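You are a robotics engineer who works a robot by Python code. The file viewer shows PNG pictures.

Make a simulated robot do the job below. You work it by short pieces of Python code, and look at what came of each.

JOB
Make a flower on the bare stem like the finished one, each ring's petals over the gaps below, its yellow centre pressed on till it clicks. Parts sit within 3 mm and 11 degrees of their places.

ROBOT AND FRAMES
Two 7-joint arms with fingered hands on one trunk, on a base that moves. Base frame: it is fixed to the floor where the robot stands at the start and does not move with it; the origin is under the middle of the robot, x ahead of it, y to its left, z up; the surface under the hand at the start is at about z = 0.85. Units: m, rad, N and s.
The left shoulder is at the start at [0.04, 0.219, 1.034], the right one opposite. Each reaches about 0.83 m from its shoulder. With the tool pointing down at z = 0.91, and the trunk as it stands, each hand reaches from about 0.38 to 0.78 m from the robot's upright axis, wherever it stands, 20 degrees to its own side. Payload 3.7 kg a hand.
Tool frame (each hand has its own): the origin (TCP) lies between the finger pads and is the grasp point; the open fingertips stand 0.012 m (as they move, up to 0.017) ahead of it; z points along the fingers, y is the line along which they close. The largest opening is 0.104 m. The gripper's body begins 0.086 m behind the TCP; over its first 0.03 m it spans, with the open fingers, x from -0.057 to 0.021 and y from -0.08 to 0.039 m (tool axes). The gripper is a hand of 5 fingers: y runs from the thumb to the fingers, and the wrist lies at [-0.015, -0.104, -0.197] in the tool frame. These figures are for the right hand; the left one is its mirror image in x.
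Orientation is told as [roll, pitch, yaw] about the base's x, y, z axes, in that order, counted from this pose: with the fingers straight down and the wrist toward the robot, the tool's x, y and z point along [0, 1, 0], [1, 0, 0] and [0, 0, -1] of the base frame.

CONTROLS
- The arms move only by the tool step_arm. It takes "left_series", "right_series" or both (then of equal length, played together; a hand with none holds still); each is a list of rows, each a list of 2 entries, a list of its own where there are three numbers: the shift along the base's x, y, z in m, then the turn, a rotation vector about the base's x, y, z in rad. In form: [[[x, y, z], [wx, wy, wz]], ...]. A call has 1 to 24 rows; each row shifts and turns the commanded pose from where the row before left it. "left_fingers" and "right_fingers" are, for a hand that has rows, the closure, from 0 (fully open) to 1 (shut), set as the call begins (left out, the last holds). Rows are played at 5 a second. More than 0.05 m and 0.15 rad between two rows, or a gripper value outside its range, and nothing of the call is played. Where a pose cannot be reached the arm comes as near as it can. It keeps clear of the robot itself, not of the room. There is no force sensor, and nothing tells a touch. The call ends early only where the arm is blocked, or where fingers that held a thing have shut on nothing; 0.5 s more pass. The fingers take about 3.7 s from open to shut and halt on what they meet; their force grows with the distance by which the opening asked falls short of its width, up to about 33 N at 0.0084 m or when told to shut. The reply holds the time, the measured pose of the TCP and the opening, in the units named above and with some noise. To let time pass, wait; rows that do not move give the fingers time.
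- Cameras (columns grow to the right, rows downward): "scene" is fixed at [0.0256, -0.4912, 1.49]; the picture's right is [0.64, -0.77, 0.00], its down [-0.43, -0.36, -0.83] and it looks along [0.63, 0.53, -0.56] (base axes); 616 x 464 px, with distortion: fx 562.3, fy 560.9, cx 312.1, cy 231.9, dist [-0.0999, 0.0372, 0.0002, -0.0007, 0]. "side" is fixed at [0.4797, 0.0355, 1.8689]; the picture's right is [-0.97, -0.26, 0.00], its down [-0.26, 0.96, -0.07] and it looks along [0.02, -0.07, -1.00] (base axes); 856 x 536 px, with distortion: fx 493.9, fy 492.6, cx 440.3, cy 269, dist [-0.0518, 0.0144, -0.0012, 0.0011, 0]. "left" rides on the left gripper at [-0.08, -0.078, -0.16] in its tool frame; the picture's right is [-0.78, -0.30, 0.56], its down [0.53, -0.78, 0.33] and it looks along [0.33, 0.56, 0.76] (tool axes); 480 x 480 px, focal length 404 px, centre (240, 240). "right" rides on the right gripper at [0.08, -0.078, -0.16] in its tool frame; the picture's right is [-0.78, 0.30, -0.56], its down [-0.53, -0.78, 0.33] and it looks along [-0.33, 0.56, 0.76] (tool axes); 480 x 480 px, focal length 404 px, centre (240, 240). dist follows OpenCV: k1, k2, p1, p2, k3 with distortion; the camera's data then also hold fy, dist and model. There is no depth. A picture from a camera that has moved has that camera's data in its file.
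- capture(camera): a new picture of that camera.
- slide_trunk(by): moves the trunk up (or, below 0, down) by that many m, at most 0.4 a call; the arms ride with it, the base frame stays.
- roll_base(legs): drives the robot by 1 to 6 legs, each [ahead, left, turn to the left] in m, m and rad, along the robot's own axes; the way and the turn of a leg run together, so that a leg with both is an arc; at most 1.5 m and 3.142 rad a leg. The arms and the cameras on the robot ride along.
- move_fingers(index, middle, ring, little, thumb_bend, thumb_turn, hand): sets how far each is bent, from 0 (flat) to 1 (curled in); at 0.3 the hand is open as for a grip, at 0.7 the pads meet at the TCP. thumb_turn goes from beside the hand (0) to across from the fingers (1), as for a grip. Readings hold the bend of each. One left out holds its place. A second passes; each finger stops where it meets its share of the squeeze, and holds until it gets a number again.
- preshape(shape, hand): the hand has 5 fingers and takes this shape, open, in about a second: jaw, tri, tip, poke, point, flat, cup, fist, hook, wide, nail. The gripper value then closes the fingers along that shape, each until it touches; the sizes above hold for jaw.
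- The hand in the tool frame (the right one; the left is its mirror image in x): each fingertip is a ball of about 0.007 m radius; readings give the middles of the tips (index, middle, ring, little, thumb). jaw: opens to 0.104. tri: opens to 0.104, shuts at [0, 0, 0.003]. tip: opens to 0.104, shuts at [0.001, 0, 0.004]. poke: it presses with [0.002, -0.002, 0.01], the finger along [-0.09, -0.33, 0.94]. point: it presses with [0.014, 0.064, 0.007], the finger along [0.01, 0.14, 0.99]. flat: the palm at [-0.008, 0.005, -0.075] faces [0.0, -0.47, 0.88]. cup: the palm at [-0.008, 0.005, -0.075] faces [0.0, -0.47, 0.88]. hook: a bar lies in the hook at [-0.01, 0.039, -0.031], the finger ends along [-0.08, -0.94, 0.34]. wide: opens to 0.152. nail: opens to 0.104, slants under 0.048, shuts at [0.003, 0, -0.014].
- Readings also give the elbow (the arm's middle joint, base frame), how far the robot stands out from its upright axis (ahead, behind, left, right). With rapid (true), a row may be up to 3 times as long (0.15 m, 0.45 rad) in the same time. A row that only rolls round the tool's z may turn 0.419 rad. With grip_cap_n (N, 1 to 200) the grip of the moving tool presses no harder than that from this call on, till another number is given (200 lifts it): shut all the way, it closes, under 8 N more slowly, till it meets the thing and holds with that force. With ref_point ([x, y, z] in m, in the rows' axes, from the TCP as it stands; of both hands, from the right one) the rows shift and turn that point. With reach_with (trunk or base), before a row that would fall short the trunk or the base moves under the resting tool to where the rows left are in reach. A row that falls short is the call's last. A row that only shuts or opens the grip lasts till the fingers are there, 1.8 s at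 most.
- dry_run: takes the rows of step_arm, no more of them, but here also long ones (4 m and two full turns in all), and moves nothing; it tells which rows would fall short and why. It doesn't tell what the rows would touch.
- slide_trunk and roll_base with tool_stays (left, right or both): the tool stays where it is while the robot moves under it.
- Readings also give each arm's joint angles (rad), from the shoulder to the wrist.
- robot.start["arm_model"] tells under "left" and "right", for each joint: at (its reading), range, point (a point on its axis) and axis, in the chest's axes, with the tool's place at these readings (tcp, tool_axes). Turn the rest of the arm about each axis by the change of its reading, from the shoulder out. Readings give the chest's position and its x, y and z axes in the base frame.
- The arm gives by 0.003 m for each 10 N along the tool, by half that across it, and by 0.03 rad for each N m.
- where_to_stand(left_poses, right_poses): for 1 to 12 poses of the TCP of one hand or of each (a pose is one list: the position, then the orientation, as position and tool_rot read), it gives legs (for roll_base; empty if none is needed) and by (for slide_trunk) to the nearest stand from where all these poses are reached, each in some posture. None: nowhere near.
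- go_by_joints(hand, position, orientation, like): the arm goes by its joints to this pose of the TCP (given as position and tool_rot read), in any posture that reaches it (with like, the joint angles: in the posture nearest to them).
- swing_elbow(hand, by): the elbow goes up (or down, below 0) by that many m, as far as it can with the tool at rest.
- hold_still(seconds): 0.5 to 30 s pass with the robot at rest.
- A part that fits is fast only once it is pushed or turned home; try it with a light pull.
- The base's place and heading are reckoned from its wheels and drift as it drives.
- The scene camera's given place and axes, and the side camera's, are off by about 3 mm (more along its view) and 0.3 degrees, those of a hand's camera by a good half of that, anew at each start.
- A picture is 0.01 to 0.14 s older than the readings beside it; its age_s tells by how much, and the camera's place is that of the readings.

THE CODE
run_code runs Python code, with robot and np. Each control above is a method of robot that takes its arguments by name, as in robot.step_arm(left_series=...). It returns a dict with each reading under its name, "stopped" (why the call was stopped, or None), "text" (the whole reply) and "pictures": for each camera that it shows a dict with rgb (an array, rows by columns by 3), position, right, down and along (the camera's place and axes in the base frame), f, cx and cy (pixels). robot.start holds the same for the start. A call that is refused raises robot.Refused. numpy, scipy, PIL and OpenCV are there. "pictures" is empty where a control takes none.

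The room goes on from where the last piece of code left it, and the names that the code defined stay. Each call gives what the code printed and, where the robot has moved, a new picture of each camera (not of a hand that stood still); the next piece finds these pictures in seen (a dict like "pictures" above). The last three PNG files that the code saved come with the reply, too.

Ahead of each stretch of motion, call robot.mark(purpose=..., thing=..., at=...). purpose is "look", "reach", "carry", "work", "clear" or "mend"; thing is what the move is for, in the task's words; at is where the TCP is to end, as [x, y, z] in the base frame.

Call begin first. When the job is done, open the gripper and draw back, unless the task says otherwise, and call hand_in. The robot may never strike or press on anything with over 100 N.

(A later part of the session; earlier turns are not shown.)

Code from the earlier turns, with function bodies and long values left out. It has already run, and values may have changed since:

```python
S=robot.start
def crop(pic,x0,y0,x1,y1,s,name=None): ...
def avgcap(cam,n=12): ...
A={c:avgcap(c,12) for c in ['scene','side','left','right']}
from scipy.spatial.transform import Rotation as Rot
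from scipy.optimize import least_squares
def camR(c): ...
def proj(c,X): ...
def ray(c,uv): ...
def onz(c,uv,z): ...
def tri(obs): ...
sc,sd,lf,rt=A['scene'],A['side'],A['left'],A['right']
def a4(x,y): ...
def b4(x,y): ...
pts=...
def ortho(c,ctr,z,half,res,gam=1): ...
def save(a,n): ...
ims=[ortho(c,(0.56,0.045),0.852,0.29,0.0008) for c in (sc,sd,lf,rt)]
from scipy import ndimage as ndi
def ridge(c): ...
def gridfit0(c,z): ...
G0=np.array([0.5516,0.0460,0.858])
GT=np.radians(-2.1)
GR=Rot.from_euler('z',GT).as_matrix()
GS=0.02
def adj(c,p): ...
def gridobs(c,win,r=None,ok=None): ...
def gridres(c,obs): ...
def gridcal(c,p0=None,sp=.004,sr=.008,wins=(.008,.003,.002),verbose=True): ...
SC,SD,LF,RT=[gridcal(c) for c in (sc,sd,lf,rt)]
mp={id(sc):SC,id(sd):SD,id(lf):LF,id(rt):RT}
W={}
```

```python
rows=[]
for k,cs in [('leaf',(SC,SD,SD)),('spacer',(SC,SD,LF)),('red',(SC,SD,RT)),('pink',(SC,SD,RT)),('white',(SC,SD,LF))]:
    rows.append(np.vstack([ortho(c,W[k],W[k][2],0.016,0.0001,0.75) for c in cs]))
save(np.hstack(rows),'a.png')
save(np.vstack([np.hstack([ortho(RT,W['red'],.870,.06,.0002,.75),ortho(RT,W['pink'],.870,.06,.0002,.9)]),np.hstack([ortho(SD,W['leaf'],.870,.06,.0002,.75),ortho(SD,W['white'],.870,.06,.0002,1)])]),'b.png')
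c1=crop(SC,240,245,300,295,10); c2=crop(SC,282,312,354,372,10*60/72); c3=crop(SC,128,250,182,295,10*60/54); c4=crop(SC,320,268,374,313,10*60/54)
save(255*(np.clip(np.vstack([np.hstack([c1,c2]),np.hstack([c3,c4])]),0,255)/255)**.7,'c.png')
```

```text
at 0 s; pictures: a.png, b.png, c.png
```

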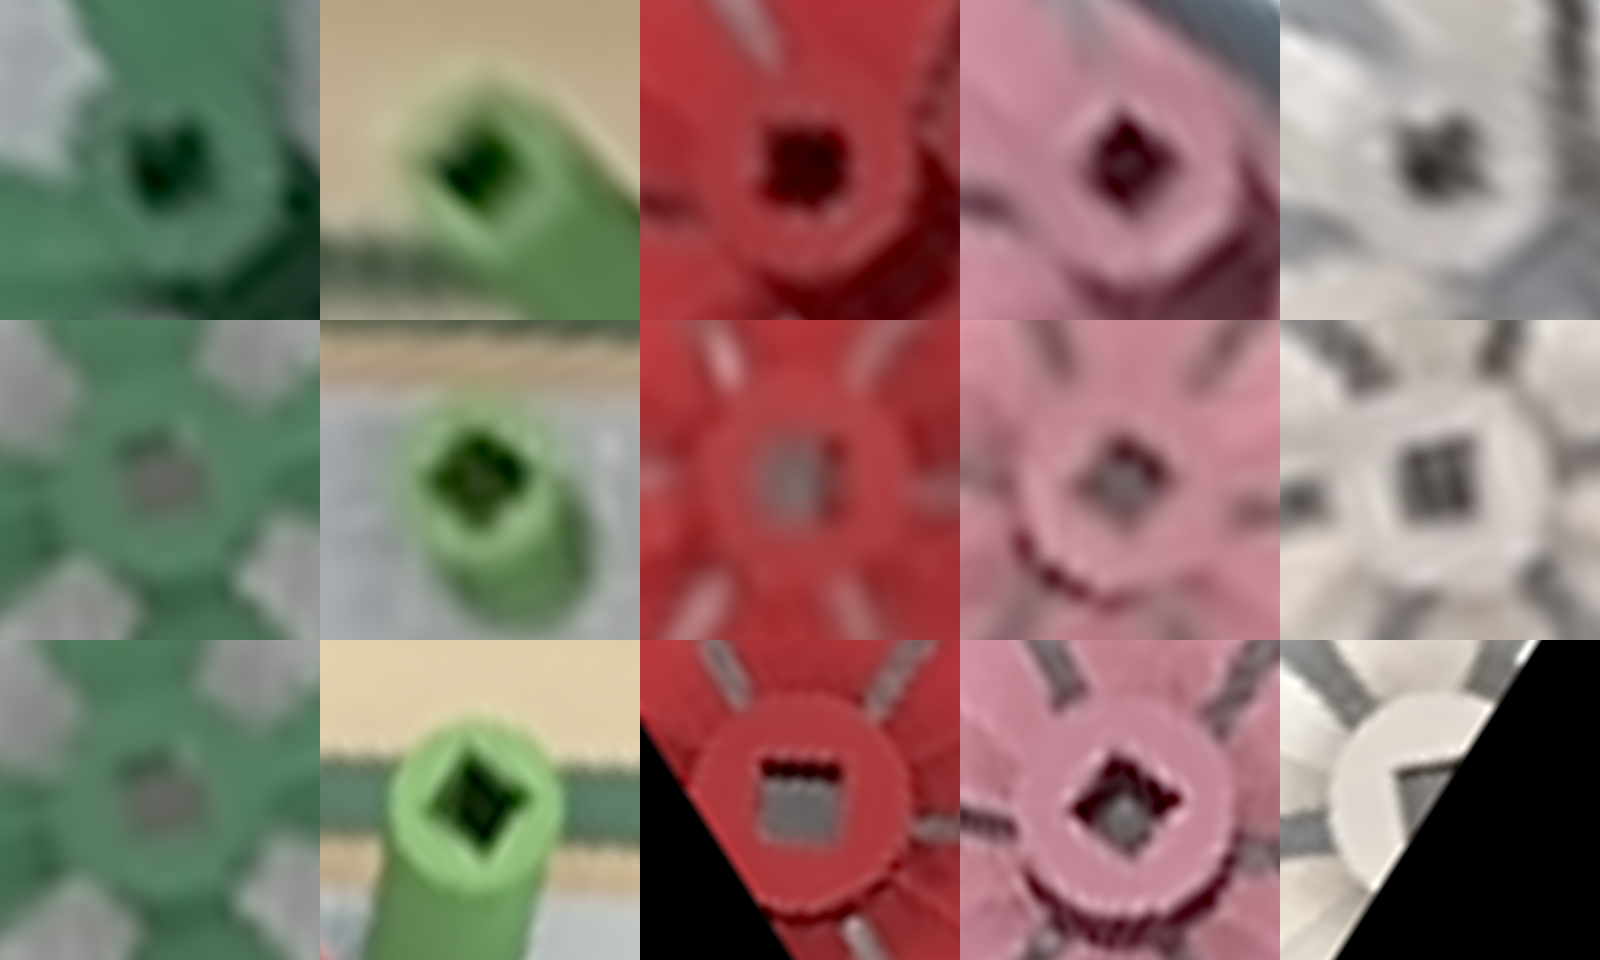

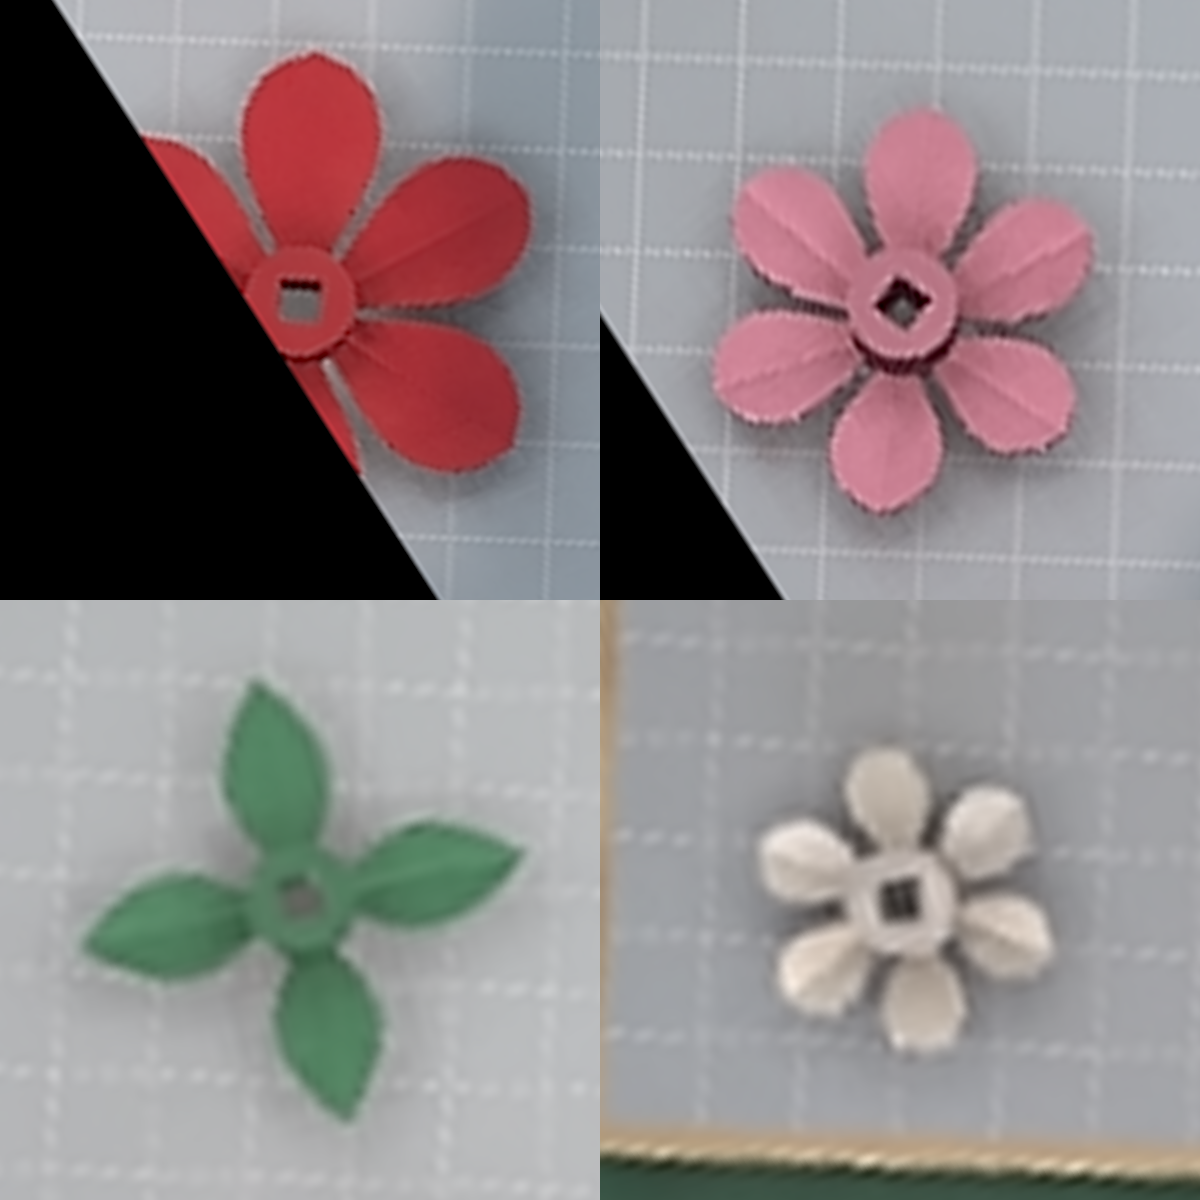

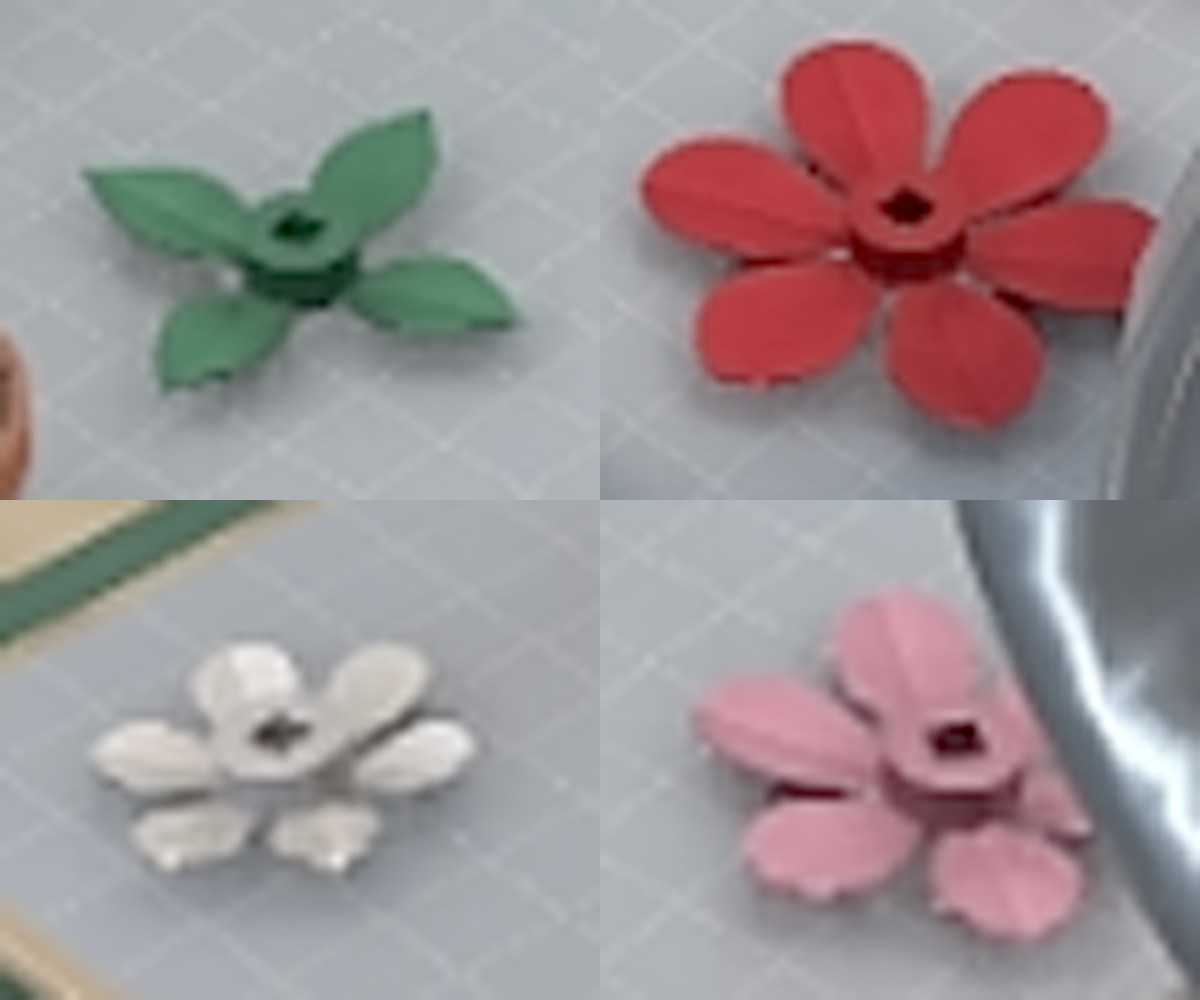

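```python
R0=np.array([[0,1,0],[1,0,0],[0,0,-1.]]).T
def Rof(rpy): return Rot.from_euler('xyz',rpy).as_matrix()@R0
def rpyof(R): return Rot.from_matrix(R@R0.T).as_euler('xyz')
poses={'leaf':[.588,.0756,.875,.35,0,.99],'leaftop':[.467,.065,1.04,.35,0,.785],'leafbot':[.467,.065,.935,.35,0,.785],
'spacer':[.698,.15,.89,.35,0,.45],'sptop':[.467,.065,1.06,.35,0,1.11],'red':[.511,-.1,.875,0,0,.47],'redtop':[.467,.065,1.04,0,0,.52],
'pink':[.634,-.072,.875,0,0,.41],'pinktop':[.467,.065,1.04,0,0,1.05],'white':[.448,.229,.88,0,0,.65],'cap':[.413,-.078,.872,0,0,.5]}
for k,p in poses.items():
    r=robot.where_to_stand(right_poses=[p]); print(k,r['text'])
print(robot.where_to_stand(right_poses=list(poses.values()))['text'])
AM=S['arm_model']
def fk(h,q):
    m=AM[h]; R=np.eye(3); t=np.zeros(3); P_=[]
    for i in range(7):
        a=np.array(m['axis'][i]); p=np.array(m['point'][i]); P_.append(R@p+t)
        Ri=Rot.from_rotvec(a/np.linalg.norm(a)*(q[i]-m['at'][i])).as_matrix()
        t=R@(p-Ri@p)+t; R=R@Ri
    return R@np.array(m['tcp'])+t, R@np.array(m['tool_axes']).T, np.array(P_)
def ik(h,pos,R,chest,q0):
    rg=np.array(AM[h]['range']); mid=rg.mean(1); hw=(rg[:,1]-rg[:,0])/2
    def f(q):
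        p,Rr,_=fk(h,q); return np.r_[(p+chest-pos)*100,Rot.from_matrix(Rr@R.T).as_rotvec()*20,0.1*((q-mid)/hw)**3]
    s=least_squares(f,np.clip(q0,rg[:,0]+.01,rg[:,1]-.01),bounds=(rg[:,0],rg[:,1])); return s.x,np.linalg.norm(s.fun[:6])
for ch in ([0,0,1.034],[0,0,1.18],[0,.12,1.18],[0,.16,1.18]):
    print(ch)
    for k,p in poses.items():
        q,e=ik('right',np.array(p[:3]),Rof(p[3:]),np.array(ch),np.array(S['right_joint angles'])); print('  ',k,q.round(2),round(e,2),(fk('right',q)[2][3]+ch).round(2))
```

```text
leaf legs: [[0.075, 0.075, 0.0]]
by: 0.0
leaftop legs: []
by: 0.0
leafbot legs: []
by: 0.0
spacer legs: [[0.075, 0.15, 0.0], [0.0, 0.0, 0.262]]
by: 0.0
sptop legs: []
by: 0.1
red legs: []
by: 0.0
redtop legs: []
by: 0.0
pink legs: [[0.075, 0.0, 0.0]]
by: 0.0
pinktop legs: []
by: 0.0
white legs: [[0.075, 0.0, 0.0]]
by: 0.0
cap legs: []
by: 0.0
legs: [[0.075, 0.15, 0.0]]
by: 0.0
[0, 0, 1.034]
   leaf [ 1.47  0.19 -1.28  1.12 -1.57  1.08 -3.  ] 4.11 [ 0.35 -0.26  1.01]
   leaftop [ 1.79  0.35 -1.27  1.48 -1.37  1.23 -2.61] 0.0 [ 0.33 -0.31  1.11]
   leafbot [ 1.62  0.42 -1.38  1.63 -1.52  1.05 -2.58] 0.0 [ 0.34 -0.33  1.05]
   spacer [ 1.59 -0.31 -1.31  0.21 -1.57  0.87 -3.  ] 2.96 [ 0.33 -0.11  1.04]
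   sptop [ 1.61  0.14 -0.87  1.22 -1.47  1.6  -3.  ] 0.0 [ 0.35 -0.25  1.06]
   red [ 1.73  0.74 -1.66  1.88 -1.89  1.07 -2.36] 0.0 [ 0.28 -0.42  1.07]
   redtop [ 2.09  0.25 -1.55  1.59 -1.56  1.28 -2.25] 0.0 [ 0.31 -0.28  1.19]
   pink [ 1.7   0.42 -1.67  1.27 -1.75  0.99 -2.62] 0.0 [ 0.33 -0.33  1.07]
   pinktop [ 1.88  0.28 -1.33  1.48 -1.43  1.28 -2.91] 0.0 [ 0.33 -0.29  1.13]
   white [ 1.79 -0.2  -1.67  1.34 -1.87  1.09 -2.12] 0.0 [ 0.34 -0.14  1.1 ]
   cap [ 1.75  0.78 -1.64  2.24 -1.99  1.18 -2.07] 0.0 [ 0.27 -0.43  1.08]
[0, 0, 1.18]
   leaf [ 1.36  0.19 -1.61  1.11 -1.57  0.72 -3.  ] 5.07 [ 0.35 -0.26  1.11]
   leaftop [ 1.57  0.43 -1.44  1.66 -1.58  0.98 -2.58] 0.0 [ 0.33 -0.33  1.18]
   leafbot [ 1.44  0.43 -1.61  1.64 -1.7   0.77 -2.58] 0.0 [ 0.33 -0.33  1.14]
   spacer [ 1.35 -0.29 -1.45  0.25 -1.57  0.63 -3.  ] 3.86 [ 0.33 -0.11  1.12]
   sptop [ 1.35  0.28 -1.03  1.47 -1.57  1.35 -3.  ] 0.61 [ 0.34 -0.29  1.12]
   red [ 1.42  0.71 -1.74  1.82 -2.25  0.88 -2.24] 0.0 [ 0.29 -0.41  1.14]
   redtop [ 1.85  0.28 -1.71  1.79 -1.89  1.12 -2.02] 0.0 [ 0.34 -0.29  1.26]
   pink [ 1.48  0.39 -1.8   1.2  -1.92  0.73 -2.52] 0.0 [ 0.34 -0.32  1.15]
   pinktop [ 1.72  0.36 -1.57  1.69 -1.63  0.99 -2.8 ] 0.0 [ 0.34 -0.31  1.23]
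   white [ 1.44 -0.22 -1.77  1.28 -2.22  1.   -2.04] 0.0 [ 0.34 -0.13  1.14]
   cap [ 1.28  0.77 -1.66  2.17 -2.48  1.1  -2.04] 0.0 [ 0.27 -0.43  1.11]
[0, 0.12, 1.18]
   leaf [ 1.4   0.49 -1.66  1.34 -1.57  0.71 -3.  ] 6.45 [ 0.32 -0.23  1.13]
   leaftop [ 1.41  0.73 -1.23  1.78 -1.5   1.11 -2.81] 0.0 [ 0.28 -0.3   1.15]
   leafbot [ 1.28  0.75 -1.39  1.76 -1.6   0.89 -2.88] 0.0 [ 0.27 -0.3   1.11]
   spacer [ 1.34  0.03 -1.44  0.56 -1.57  0.73 -3.  ] 2.26 [ 0.35 -0.09  1.11]
   sptop [ 1.21  0.52 -0.81  1.67 -1.57  1.52 -3.  ] 2.61 [ 0.31 -0.25  1.09]
   red [ 1.42  1.01 -1.74  1.82 -2.06  0.73 -2.59] 0.0 [ 0.22 -0.36  1.15]
   redtop [ 1.8   0.66 -1.65  2.   -1.88  1.13 -2.21] 0.0 [ 0.29 -0.28  1.24]
   pink [ 1.45  0.65 -1.74  1.25 -1.78  0.69 -2.83] 0.0 [ 0.3  -0.27  1.15]
   pinktop [ 1.63  0.71 -1.47  1.86 -1.57  1.06 -3.  ] 0.25 [ 0.29 -0.29  1.2 ]
   white [ 1.49  0.16 -1.82  1.7  -2.29  0.99 -1.97] 0.0 [ 0.35 -0.13  1.15]
   cap [ 1.18  1.16 -1.54  2.2  -2.32  0.88 -2.39] 0.0 [ 0.17 -0.38  1.13]
[0, 0.16, 1.18]
   leaf [ 1.42  0.57 -1.7   1.4  -1.57  0.69 -3.  ] 7.17 [ 0.31 -0.22  1.14]
   leaftop [ 1.34  0.81 -1.13  1.78 -1.46  1.17 -2.9 ] 0.0 [ 0.27 -0.28  1.14]
   leafbot [ 1.18  0.83 -1.26  1.77 -1.56  0.96 -2.99] 0.0 [ 0.25 -0.28  1.1 ]
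   spacer [ 1.34  0.14 -1.43  0.66 -1.57  0.74 -3.  ] 2.32 [ 0.35 -0.08  1.11]
   sptop [ 1.16  0.58 -0.72  1.71 -1.57  1.59 -3.  ] 3.59 [ 0.29 -0.22  1.09]
   red [ 1.42  1.09 -1.73  1.79 -1.94  0.69 -2.75] 0.0 [ 0.2  -0.33  1.15]
   redtop [ 1.77  0.79 -1.62  2.03 -1.86  1.12 -2.32] 0.0 [ 0.27 -0.27  1.23]
   pink [ 1.42  0.71 -1.68  1.23 -1.71  0.7  -2.97] 0.0 [ 0.29 -0.25  1.14]
   pinktop [ 1.66  0.81 -1.5   1.92 -1.57  1.04 -3.  ] 1.36 [ 0.27 -0.28  1.2 ]
   white [ 1.48  0.28 -1.81  1.8  -2.32  0.99 -2.  ] 0.0 [ 0.35 -0.13  1.15]
   cap [ 1.18  1.27 -1.54  2.17 -2.22  0.78 -2.54] 0.0 [ 0.14 -0.36  1.14]
at 0 s; pictures: scene, side
```

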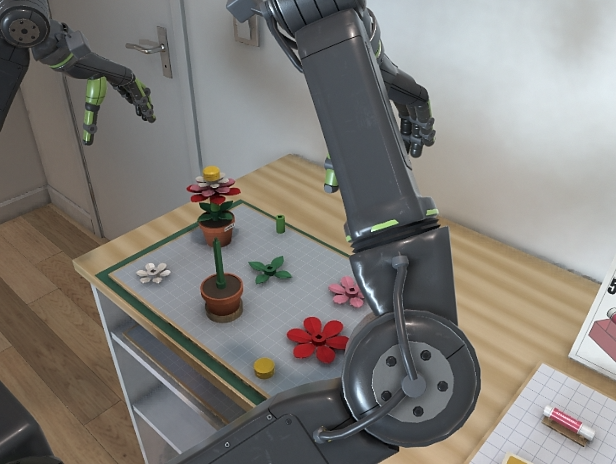

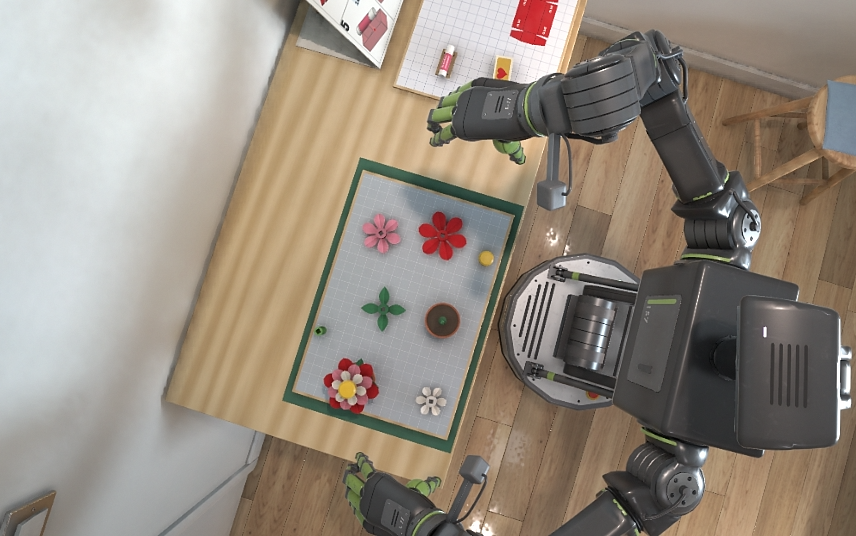

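```python
robot.mark(purpose='reach',thing='leaf ring',at=[0.586,0.074,0.873])
r=robot.preshape(shape='tip',hand='right'); print(r['text'])
print(proj(SD,RT['position']),proj(SD,LF['position']),proj(SC,LF['position']))
p=robot.capture(camera='side')['pictures']['side']
crop(p,410,60,620,220,6,'a.png'); crop(sc,20,0,290,160,4,'b.png')
```

```text
time_s: 0.9
left_position: [0.4773, 0.2934, 1.1172]
left_tool_rot: [-0.002, 0.002, 0.001]
left_opening: 0.1036
left_shape: jaw
left_bend: [0.3, 0.3, 0.3, 0.3, 0.3, 0.97]
left_fingertips: [[-0.0065, 0.0581, 0.0033], [0.012, 0.0582, 0.0044], [0.0282, 0.0597, 0.0003], [0.0433, 0.0567, -0.0193], [0.0008, -0.0586, 0.0022]]
left_joint angles: [1.719, 0.836, -0.752, 1.656, 1.251, -2.011, 0.613]
left_elbow: [0.2547, 0.4436, 1.081]
right_position: [0.4829, -0.1858, 1.2068]
right_tool_rot: [-0.001, 0.001, -0.001]
right_opening: 0.1031
right_shape: tip
right_bend: [0.31, 0.9, 0.92, 0.92, 0.3, 0.97]
right_fingertips: [[0.0008, 0.058, 0.0035], [-0.0098, -0.0044, -0.0428], [-0.025, -0.008, -0.0499], [-0.0357, -0.0097, -0.055], [0.0005, -0.0587, 0.0019]]
right_joint angles: [2.096, 0.541, -1.04, 1.354, -1.789, 2.0, -2.403]
right_elbow: [0.2813, -0.3671, 1.1821]
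trunk travel left (down, up): [-0.271, 0.2]
robot x, y, heading: [-0.0018, 0.0006, -0.0]
stands out: [0.552, 0.41, 0.525, 0.446]
chest position: [0.0013, -0.0003, 1.0337]
chest axes: [[1.0, 0.0, -0.0016], [0.0, 1.0, -0.0005], [0.0016, 0.0005, 1.0]]
[544.2474 190.5158] [466.2603 467.1082] [84.3585 51.1791]
at 1 s; pictures: scene, side, a.png, b.png
```

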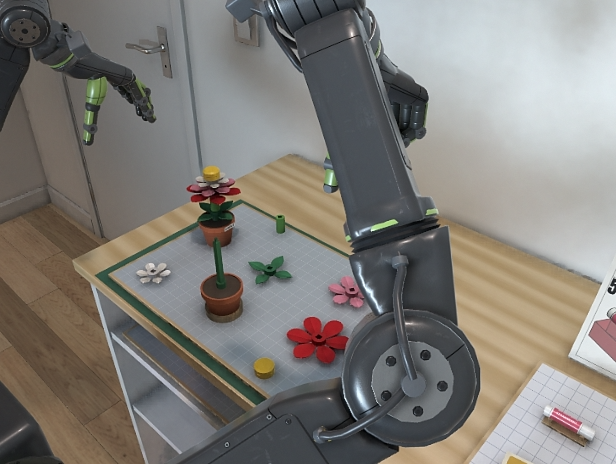

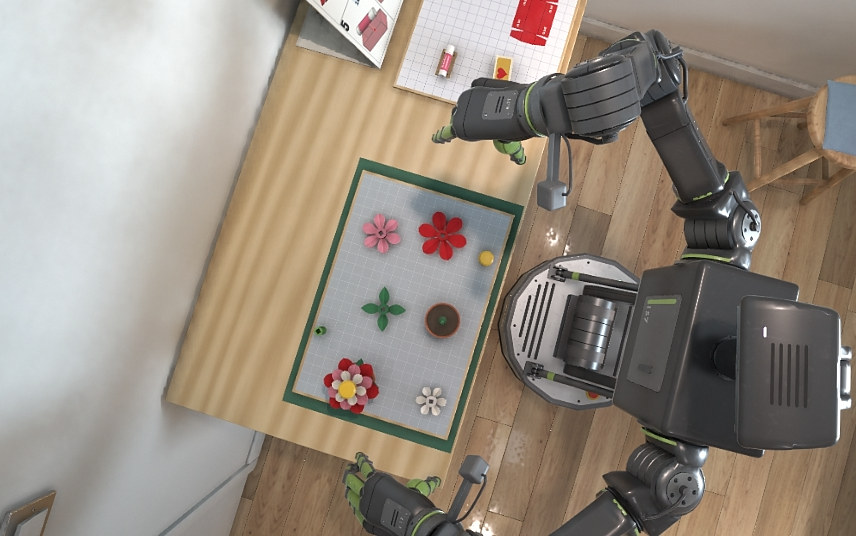

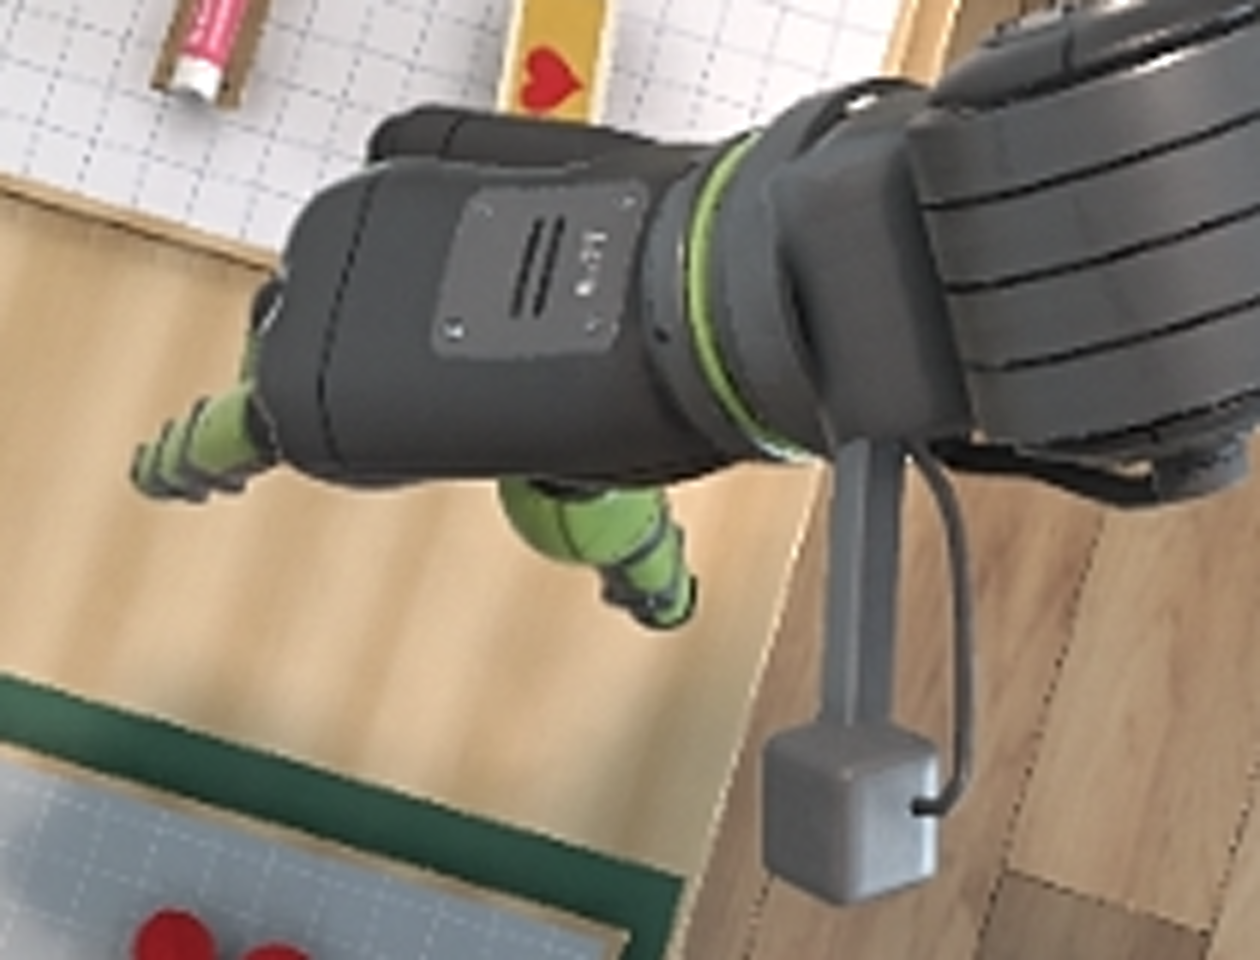

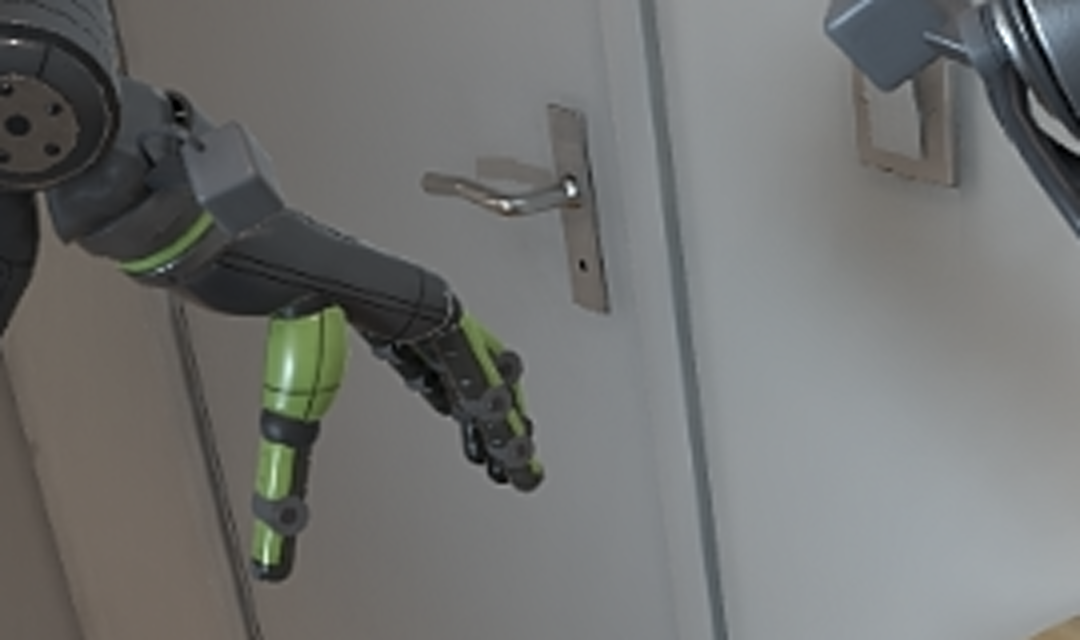

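```python
def ikb(h,p,base,q0):
    Rb=Rot.from_euler('z',base[2]).as_matrix(); o=np.array([base[0],base[1],base[3]])
    q,e=ik(h,Rb.T@(np.array(p[:3])-o),Rb.T@Rof(p[3:]),np.zeros(3),q0)
    return q,e,Rb@fk(h,q)[2][3]+o
q0=np.array(S['right_joint angles'])
for base in ([0,0,.35,1.034],[0,0,.45,1.034],[0,0,.45,.95],[0,-.03,.55,1.034]):
    print(base)
    for k,p in [('leaf0',[.588,.0756,.875,0,0,.99]),('leaf10',[.588,.0756,.875,.175,0,.99]),('leaf15',[.588,.0756,.875,.26,0,.99]),('sp',[.698,.15,.89,.2,0,.3]),('sp2',[.698,.15,.89,.2,0,.9]),('sptop',[.467,.065,1.06,.2,0,.96]),('spbot',[.467,.065,.96,.2,0,.96]),('pinktop',poses['pinktop']),('cap',poses['cap']),('white',poses['white']),('red',poses['red'])]:
        q,e,el=ikb('right',p,base,q0); print('  ',k,q.round(2),round(e,2),el.round(2))
print(onz(SD,(500,325),.25),onz(SD,(590,255),.25),onz(SD,(570,409),.25))
```

```text
[0, 0, 0.35, 1.034]
   leaf0 [ 1.65  0.7  -1.57  1.54 -1.65  1.   -2.91] 0.0 [ 0.42 -0.28  1.05]
   leaf10 [ 1.49  0.7  -1.33  1.44 -1.57  1.08 -3.  ] 0.18 [ 0.42 -0.28  1.02]
   leaf15 [ 1.4   0.69 -1.21  1.41 -1.57  1.14 -3.  ] 0.67 [ 0.41 -0.28  1.  ]
   sp [ 1.67  0.3  -1.62  0.89 -1.76  1.   -2.36] 0.0 [ 0.43 -0.16  1.07]
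   sp2 [ 1.59  0.35 -1.45  0.88 -1.57  0.97 -3.  ] 3.45 [ 0.43 -0.17  1.04]
   sptop [ 1.9   0.76 -1.3   1.73 -1.36  1.35 -2.62] 0.0 [ 0.4  -0.31  1.12]
   spbot [ 1.72  0.85 -1.37  1.91 -1.52  1.18 -2.58] 0.0 [ 0.4  -0.33  1.07]
   pinktop [ 1.95  0.75 -1.39  1.81 -1.45  1.34 -2.7 ] 0.0 [ 0.39 -0.3   1.13]
   cap [ 1.6   1.27 -1.43  2.51 -2.01  1.37 -2.01] 0.11 [ 0.32 -0.43  1.04]
   white [ 1.84  0.22 -1.75  1.68 -1.95  1.19 -1.85] 0.0 [ 0.41 -0.13  1.11]
   red [ 1.6   1.27 -1.47  2.18 -1.96  1.23 -2.28] 0.0 [ 0.32 -0.43  1.04]
[0, 0, 0.45, 1.034]
   leaf0 [ 1.65  0.86 -1.57  1.64 -1.69  1.01 -2.85] 0.0 [ 0.43 -0.29  1.05]
   leaf10 [ 1.49  0.86 -1.35  1.54 -1.56  1.07 -2.96] 0.0 [ 0.43 -0.29  1.02]
   leaf15 [ 1.34  0.83 -1.13  1.5  -1.57  1.16 -3.  ] 0.05 [ 0.43 -0.29  0.99]
   sp [ 1.68  0.48 -1.63  1.06 -1.82  1.02 -2.26] 0.0 [ 0.45 -0.17  1.07]
   sp2 [ 1.58  0.5  -1.43  0.96 -1.57  1.01 -3.  ] 2.52 [ 0.45 -0.18  1.04]
   sptop [ 1.93  0.9  -1.31  1.81 -1.36  1.38 -2.57] 0.0 [ 0.41 -0.31  1.11]
   spbot [ 1.72  0.99 -1.35  1.99 -1.53  1.2  -2.53] 0.0 [ 0.41 -0.33  1.07]
   pinktop [ 1.98  0.88 -1.39  1.89 -1.45  1.37 -2.65] 0.0 [ 0.41 -0.3   1.12]
   cap [ 0.9   1.31 -0.64  2.51 -1.95  1.55 -2.12] 1.51 [ 0.34 -0.42  0.99]
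   white [ 1.85  0.34 -1.76  1.77 -1.97  1.23 -1.79] 0.0 [ 0.43 -0.13  1.12]
   red [ 1.45  1.43 -1.3   2.26 -1.96  1.26 -2.28] 0.0 [ 0.32 -0.43  1.03]
[0, 0, 0.45, 0.95]
   leaf0 [ 1.77  0.82 -1.47  1.57 -1.58  1.19 -2.9 ] 0.0 [ 0.43 -0.28  1.  ]
   leaf10 [ 1.64  0.82 -1.3   1.48 -1.49  1.24 -2.96] 0.0 [ 0.43 -0.28  0.97]
   leaf15 [ 1.57  0.81 -1.21  1.43 -1.45  1.27 -2.98] 0.0 [ 0.43 -0.28  0.96]
   sp [ 1.82  0.44 -1.6   0.96 -1.71  1.15 -2.35] 0.0 [ 0.44 -0.16  1.02]
   sp2 [ 1.7   0.47 -1.35  0.9  -1.57  1.16 -3.  ] 2.83 [ 0.44 -0.17  0.99]
   sptop [ 2.11  0.79 -1.31  1.58 -1.25  1.52 -2.63] 0.0 [ 0.4  -0.28  1.08]
   spbot [ 1.89  0.92 -1.31  1.85 -1.38  1.35 -2.57] 0.0 [ 0.41 -0.31  1.02]
   pinktop [ 2.13  0.77 -1.36  1.67 -1.33  1.51 -2.73] 0.0 [ 0.4  -0.28  1.08]
   cap [ 1.93  1.36 -1.37  2.49 -1.66  1.54 -2.06] 0.0 [ 0.33 -0.42  0.98]
   white [ 2.01  0.33 -1.7   1.7  -1.76  1.29 -1.91] 0.0 [ 0.42 -0.14  1.08]
   red [ 1.81  1.37 -1.38  2.18 -1.74  1.44 -2.35] 0.0 [ 0.34 -0.42  0.97]
[0, -0.03, 0.55, 1.034]
   leaf0 [ 1.66  0.93 -1.58  1.69 -1.73  1.02 -2.76] 0.0 [ 0.45 -0.3   1.05]
   leaf10 [ 1.51  0.95 -1.38  1.6  -1.59  1.05 -2.88] 0.0 [ 0.45 -0.3   1.03]
   leaf15 [ 1.42  0.94 -1.26  1.55 -1.54  1.08 -2.92] 0.0 [ 0.45 -0.3   1.01]
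   sp [ 1.69  0.57 -1.64  1.12 -1.86  1.05 -2.18] 0.0 [ 0.46 -0.18  1.07]
   sp2 [ 1.58  0.58 -1.41  0.97 -1.57  1.03 -3.  ] 1.69 [ 0.47 -0.19  1.04]
   sptop [ 1.96  0.95 -1.34  1.85 -1.38  1.38 -2.5 ] 0.0 [ 0.43 -0.31  1.12]
   spbot [ 1.74  1.05 -1.38  2.03 -1.57  1.21 -2.45] 0.0 [ 0.43 -0.33  1.07]
   pinktop [ 2.01  0.92 -1.42  1.92 -1.48  1.39 -2.57] 0.0 [ 0.43 -0.3   1.13]
   cap [ 0.83  1.26 -0.53  2.51 -1.95  1.67 -2.06] 2.37 [ 0.38 -0.41  0.98]
   white [ 1.85  0.37 -1.78  1.76 -1.97  1.26 -1.75] 0.0 [ 0.45 -0.13  1.11]
   red [ 1.35  1.49 -1.19  2.32 -1.99  1.31 -2.19] 0.0 [ 0.35 -0.44  1.03]
[0.2738 0.0509 0.25  ] [ 0.0433 -0.2483  0.25  ] [-0.0141  0.2565  0.25  ]
at 1 s; pictures: none, as the robot has not moved
```

```python
robot.mark(purpose='reach',thing='leaf ring',at=[0.586,0.074,0.873])
r=robot.roll_base(legs=[[0,0,0.40]]); print(r['text']); last=r
```

```text
time_s: 2.7
left_position: [0.3193, 0.4577, 1.1165]
left_tool_rot: [-0.001, 0.003, 0.414]
left_opening: 0.1036
left_shape: jaw
left_bend: [0.3, 0.3, 0.3, 0.3, 0.3, 0.97]
left_fingertips: [[-0.0065, 0.0581, 0.0033], [0.012, 0.0582, 0.0044], [0.0282, 0.0597, 0.0003], [0.0433, 0.0567, -0.0193], [0.0008, -0.0586, 0.0022]]
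left_joint angles: [1.719, 0.836, -0.752, 1.656, 1.251, -2.011, 0.613]
left_elbow: [0.0572, 0.5132, 1.0804]
right_position: [0.5173, 0.0229, 1.2072]
right_tool_rot: [-0.002, 0.004, 0.413]
right_opening: 0.1038
right_shape: tip
right_bend: [0.3, 0.93, 0.95, 0.96, 0.3, 0.97]
right_fingertips: [[0.0002, 0.0578, 0.0023], [-0.0091, -0.0034, -0.0472], [-0.0253, -0.0069, -0.0549], [-0.0357, -0.0073, -0.0615], [0.0001, -0.0599, 0.0023]]
right_joint angles: [2.096, 0.541, -1.042, 1.354, -1.789, 2.0, -2.405]
right_elbow: [0.4017, -0.2256, 1.1836]
trunk travel left (down, up): [-0.271, 0.2]
robot x, y, heading: [-0.0013, -0.0018, 0.415]
stands out: [0.553, 0.41, 0.525, 0.446]
chest position: [0.0013, -0.0, 1.0337]
chest axes: [[0.9158, 0.4015, -0.0017], [-0.4015, 0.9158, -0.0002], [0.0015, 0.0009, 1.0]]
at 3 s; pictures: scene, right, left, side
```

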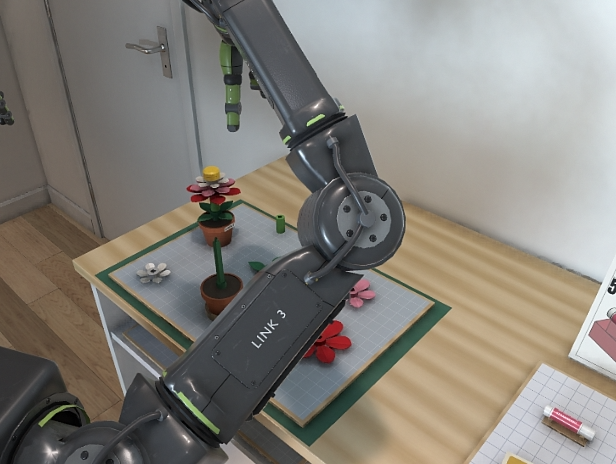

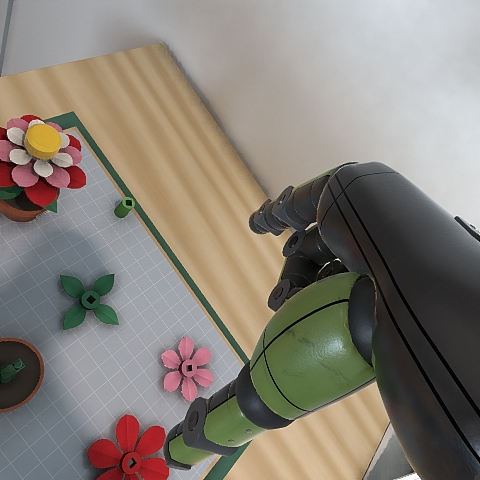

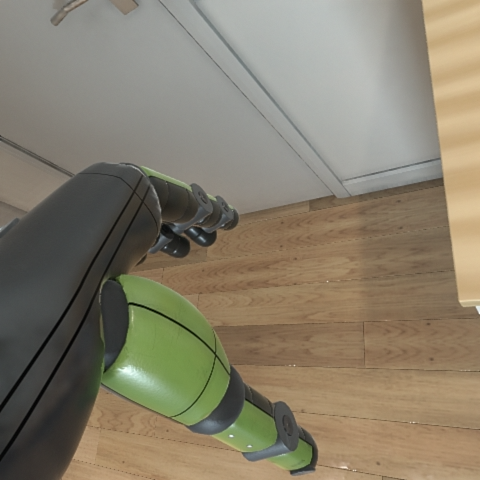

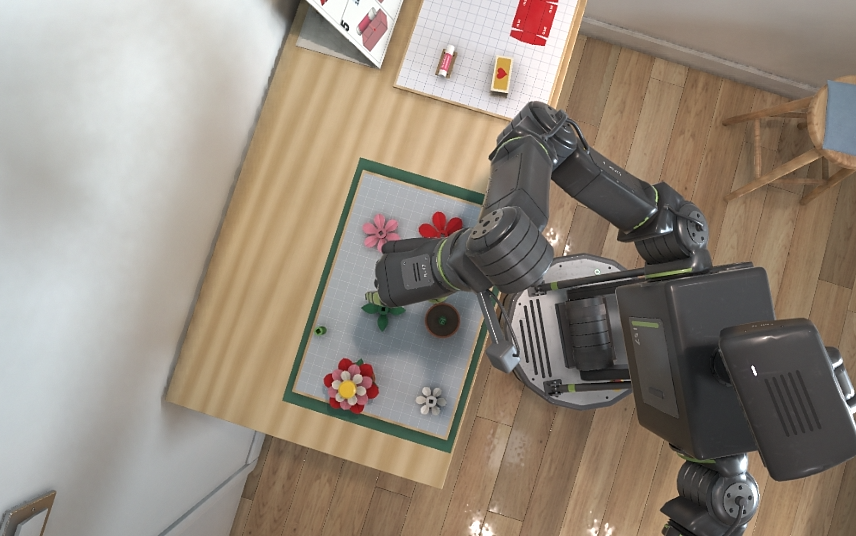

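```python
r1=avgcap('right',8); R1=gridcal(r1); R1['tcp']=(np.array(last['right_position']),np.array(last['right_tool_rot']))
print(r1['r'].keys())
rows=[ortho(R1,W[k],W[k][2],0.016,0.0001,0.6) for k in ['leaf','spacer','red','pink']]+[ortho(R1,W['tip'],0.998,0.016,0.0001,0.5)]
save(np.hstack(rows),'a.png')
save(255*(np.clip(crop(R1,0,335,50,415,13),0,255)/255)**.6,'b.png')
save(255*(np.clip(crop(R1,150,170,350,480,3.5),0,255)/255)**.7,'c.png')
```

```text
n 216 med 0.024 dp mm [0.94 4.36 0.35] dr deg [ 0.069 -0.106  0.041] sd [0.49 0.48 0.27]
dict_keys(['stopped', 'text', 'taken', 'pictures'])
at 3 s; pictures: a.png, b.png, c.png
```

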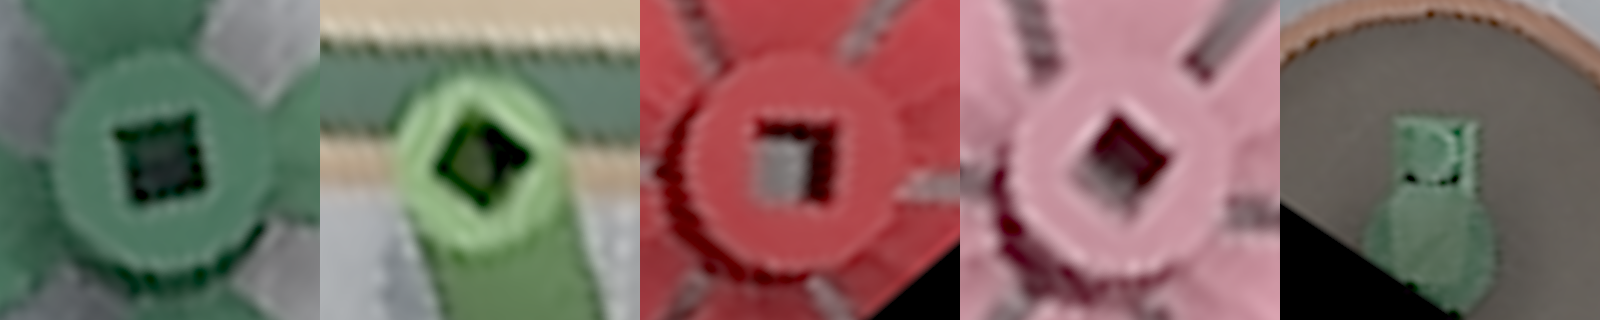

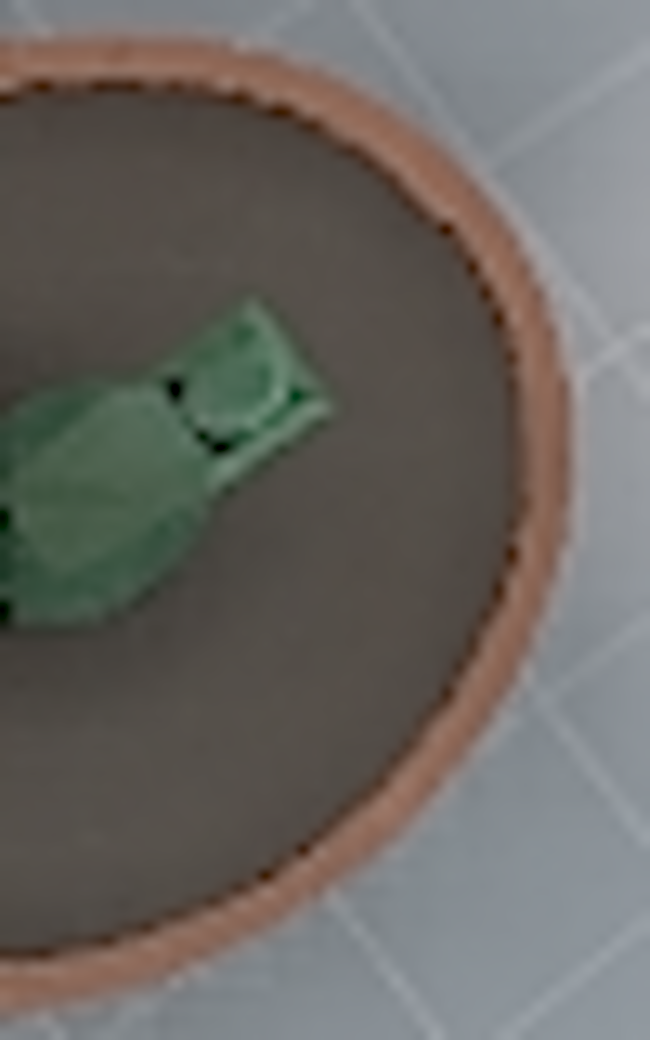

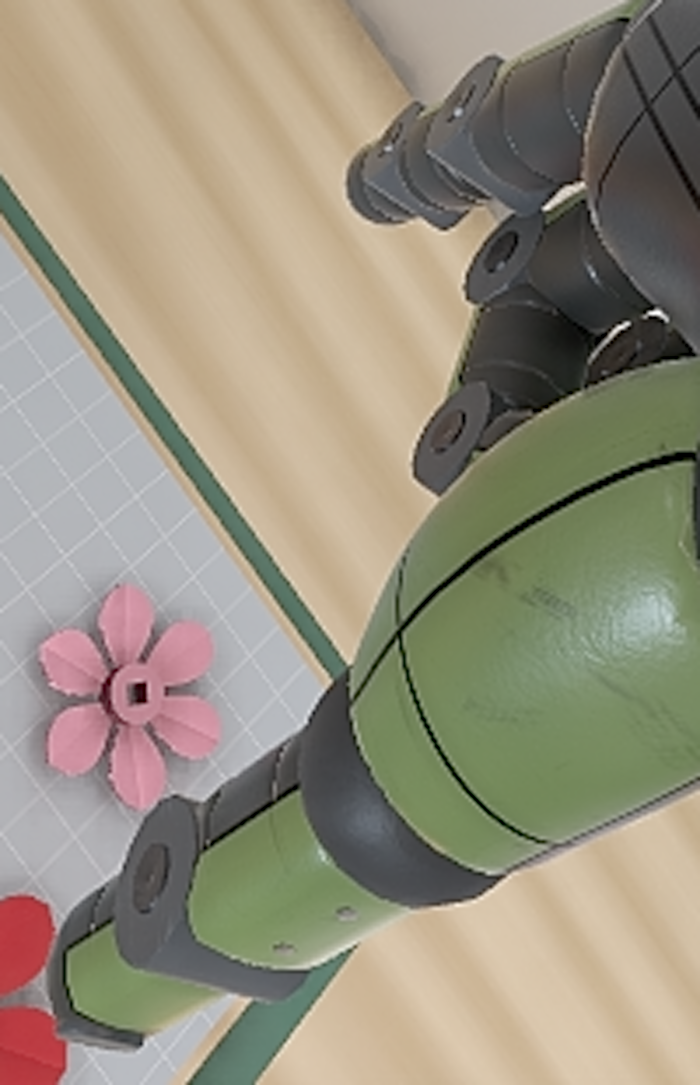

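```python
from scipy.spatial.transform import Slerp
from scipy.interpolate import PchipInterpolator
def meas(r=None,h='right'):
    r=r or last; return np.array(r[h+'_position']),Rof(r[h+'_tool_rot'])
def brief(r,h='right'):
    print('t',r['time_s'],'stop',r['stopped'],'pos',r[h+'_position'],'rot',r[h+'_tool_rot'],'open',r[h+'_opening'],'\n tips',np.array(r[h+'_fingertips'])[[0,1,4]].tolist(),'bend',r[h+'_bend'],'\n q',r[h+'_joint angles'],'el',r[h+'_elbow'],'chest',r['chest position'])
CMD={'right':list(meas())}
def mkrows(p0,Ra,pts_,Rb,n,rs=(0,1)):
    Pp=np.array([p0]+[np.array(p,float) for p in pts_]); d=np.r_[0,np.cumsum(np.linalg.norm(np.diff(Pp,axis=0),axis=1)+1e-9)]; d/=d[-1]
    f=PchipInterpolator(d,Pp); t=np.linspace(0,1,n+1); s=0.25*t+0.75*(3*t*t-2*t**3)
    X=f(s); rv=Rot.from_matrix(Rb@Ra.T).as_rotvec(); sr=np.clip((s-rs[0])/(rs[1]-rs[0]),0,1)
    return [[(X[i+1]-X[i]).tolist(),(rv*(sr[i+1]-sr[i])).tolist()] for i in range(n)]
def go(pts_,rpy=None,n=8,fing=None,h='right',dry=False,rs=(0,1),R=None,**kw):
    global last
    if np.ndim(pts_)==1: pts_=[pts_]
    p0,Ra=CMD[h]; Rb=R if R is not None else (Ra if rpy is None else Rof(rpy))
    rows=mkrows(p0,Ra,pts_,Rb,n,rs); a={h+'_series':rows}
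    if dry: print(robot.dry_run(**a)['text'],max(np.linalg.norm(x[0]) for x in rows),max(np.linalg.norm(x[1]) for x in rows)); return
    if fing is not None: a[h+'_fingers']=float(fing)
    r=robot.step_arm(**a,**kw); last=r
    CMD[h]=[np.array(pts_[-1],float),Rb] if r['stopped'] is None else list(meas(r,h))
    brief(r,h); print(' err mm',((meas(r,h)[0]-np.array(pts_[-1]))*1e3).round(1),'deg',np.degrees(Rot.from_matrix(meas(r,h)[1]@Rb.T).as_rotvec()).round(2)); return r
def clos(w): return 1-w/0.104
OFF=np.array([0.001,0.004,0.0005])  # mat frame minus base frame, first guess
tgt=W['leaf']-OFF+[0,0,0.06]
go([[0.572,0.06,1.08],tgt],[.175,0,.97],n=12,dry=True)
```

```text
every row is in reach
right fingertips at the last pose, as now bent (base frame): [[0.618, 0.119, 0.928], [0.597, 0.058, 0.975], [0.609, 0.045, 0.98], [0.619, 0.038, 0.984], [0.551, 0.022, 0.928]] 0.03255860359009068 0.06634432147332694
at 3 s; pictures: scene, side
```

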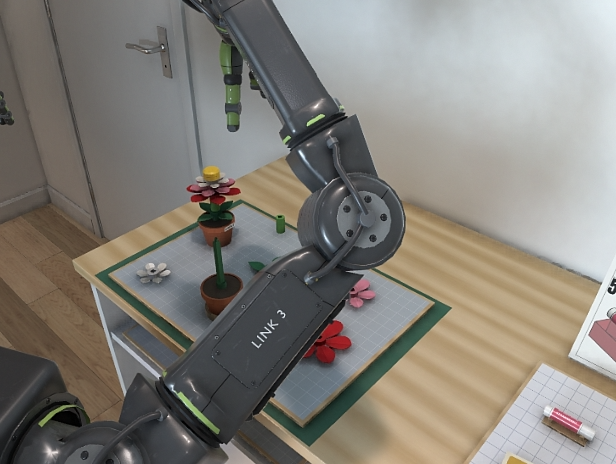

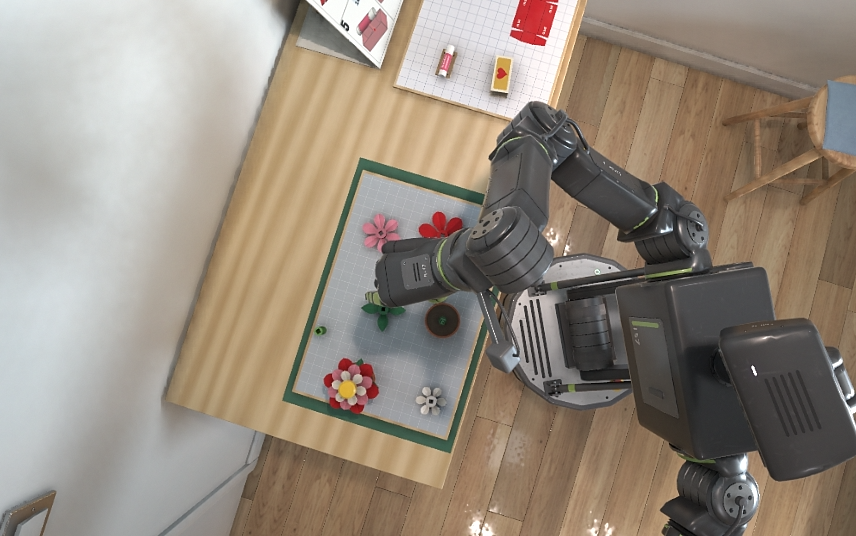

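```python
robot.mark(purpose='reach',thing='leaf ring',at=[0.586,0.072,0.875])
r=go([[0.572,0.06,1.08],tgt],[.175,0,.97],n=12,fing=clos(0.040))
def look(h='right',n=6,p0=None):
    c=avgcap(h,n); q=gridcal(c,p0=np.r_[OFF,0,0,0] if p0 is None else p0,wins=(.005,.002,.0015)); q['tcp']=meas(last,h); q['tips']=np.array(last[h+'_fingertips']); return q
R2=look()
```

```text
t 6.1 stop None pos [0.5846, 0.0691, 0.929] rot [0.177, -0.001, 0.968] open 0.0406 
 tips [[-0.0002, 0.0275, 0.0045], [-0.0091, -0.0034, -0.0472], [0.0003, -0.0283, 0.0024]] bend [0.54, 0.93, 0.95, 0.96, 0.54, 1.0] 
 q [1.525, 0.805, -1.215, 1.527, -1.573, 1.225, -2.927] el [0.4234, -0.2865, 1.0263] chest [0.0015, 0.0003, 1.0338]
 err mm [-2.3 -2.5 -0.5] deg [ 0.11  0.06 -0.11]
n 154 med 0.028 dp mm [1.72 3.65 0.21] dr deg [ 0.05  -0.019  0.094] sd [0.1  0.1  0.07]
at 6 s; pictures: scene, right, side
```

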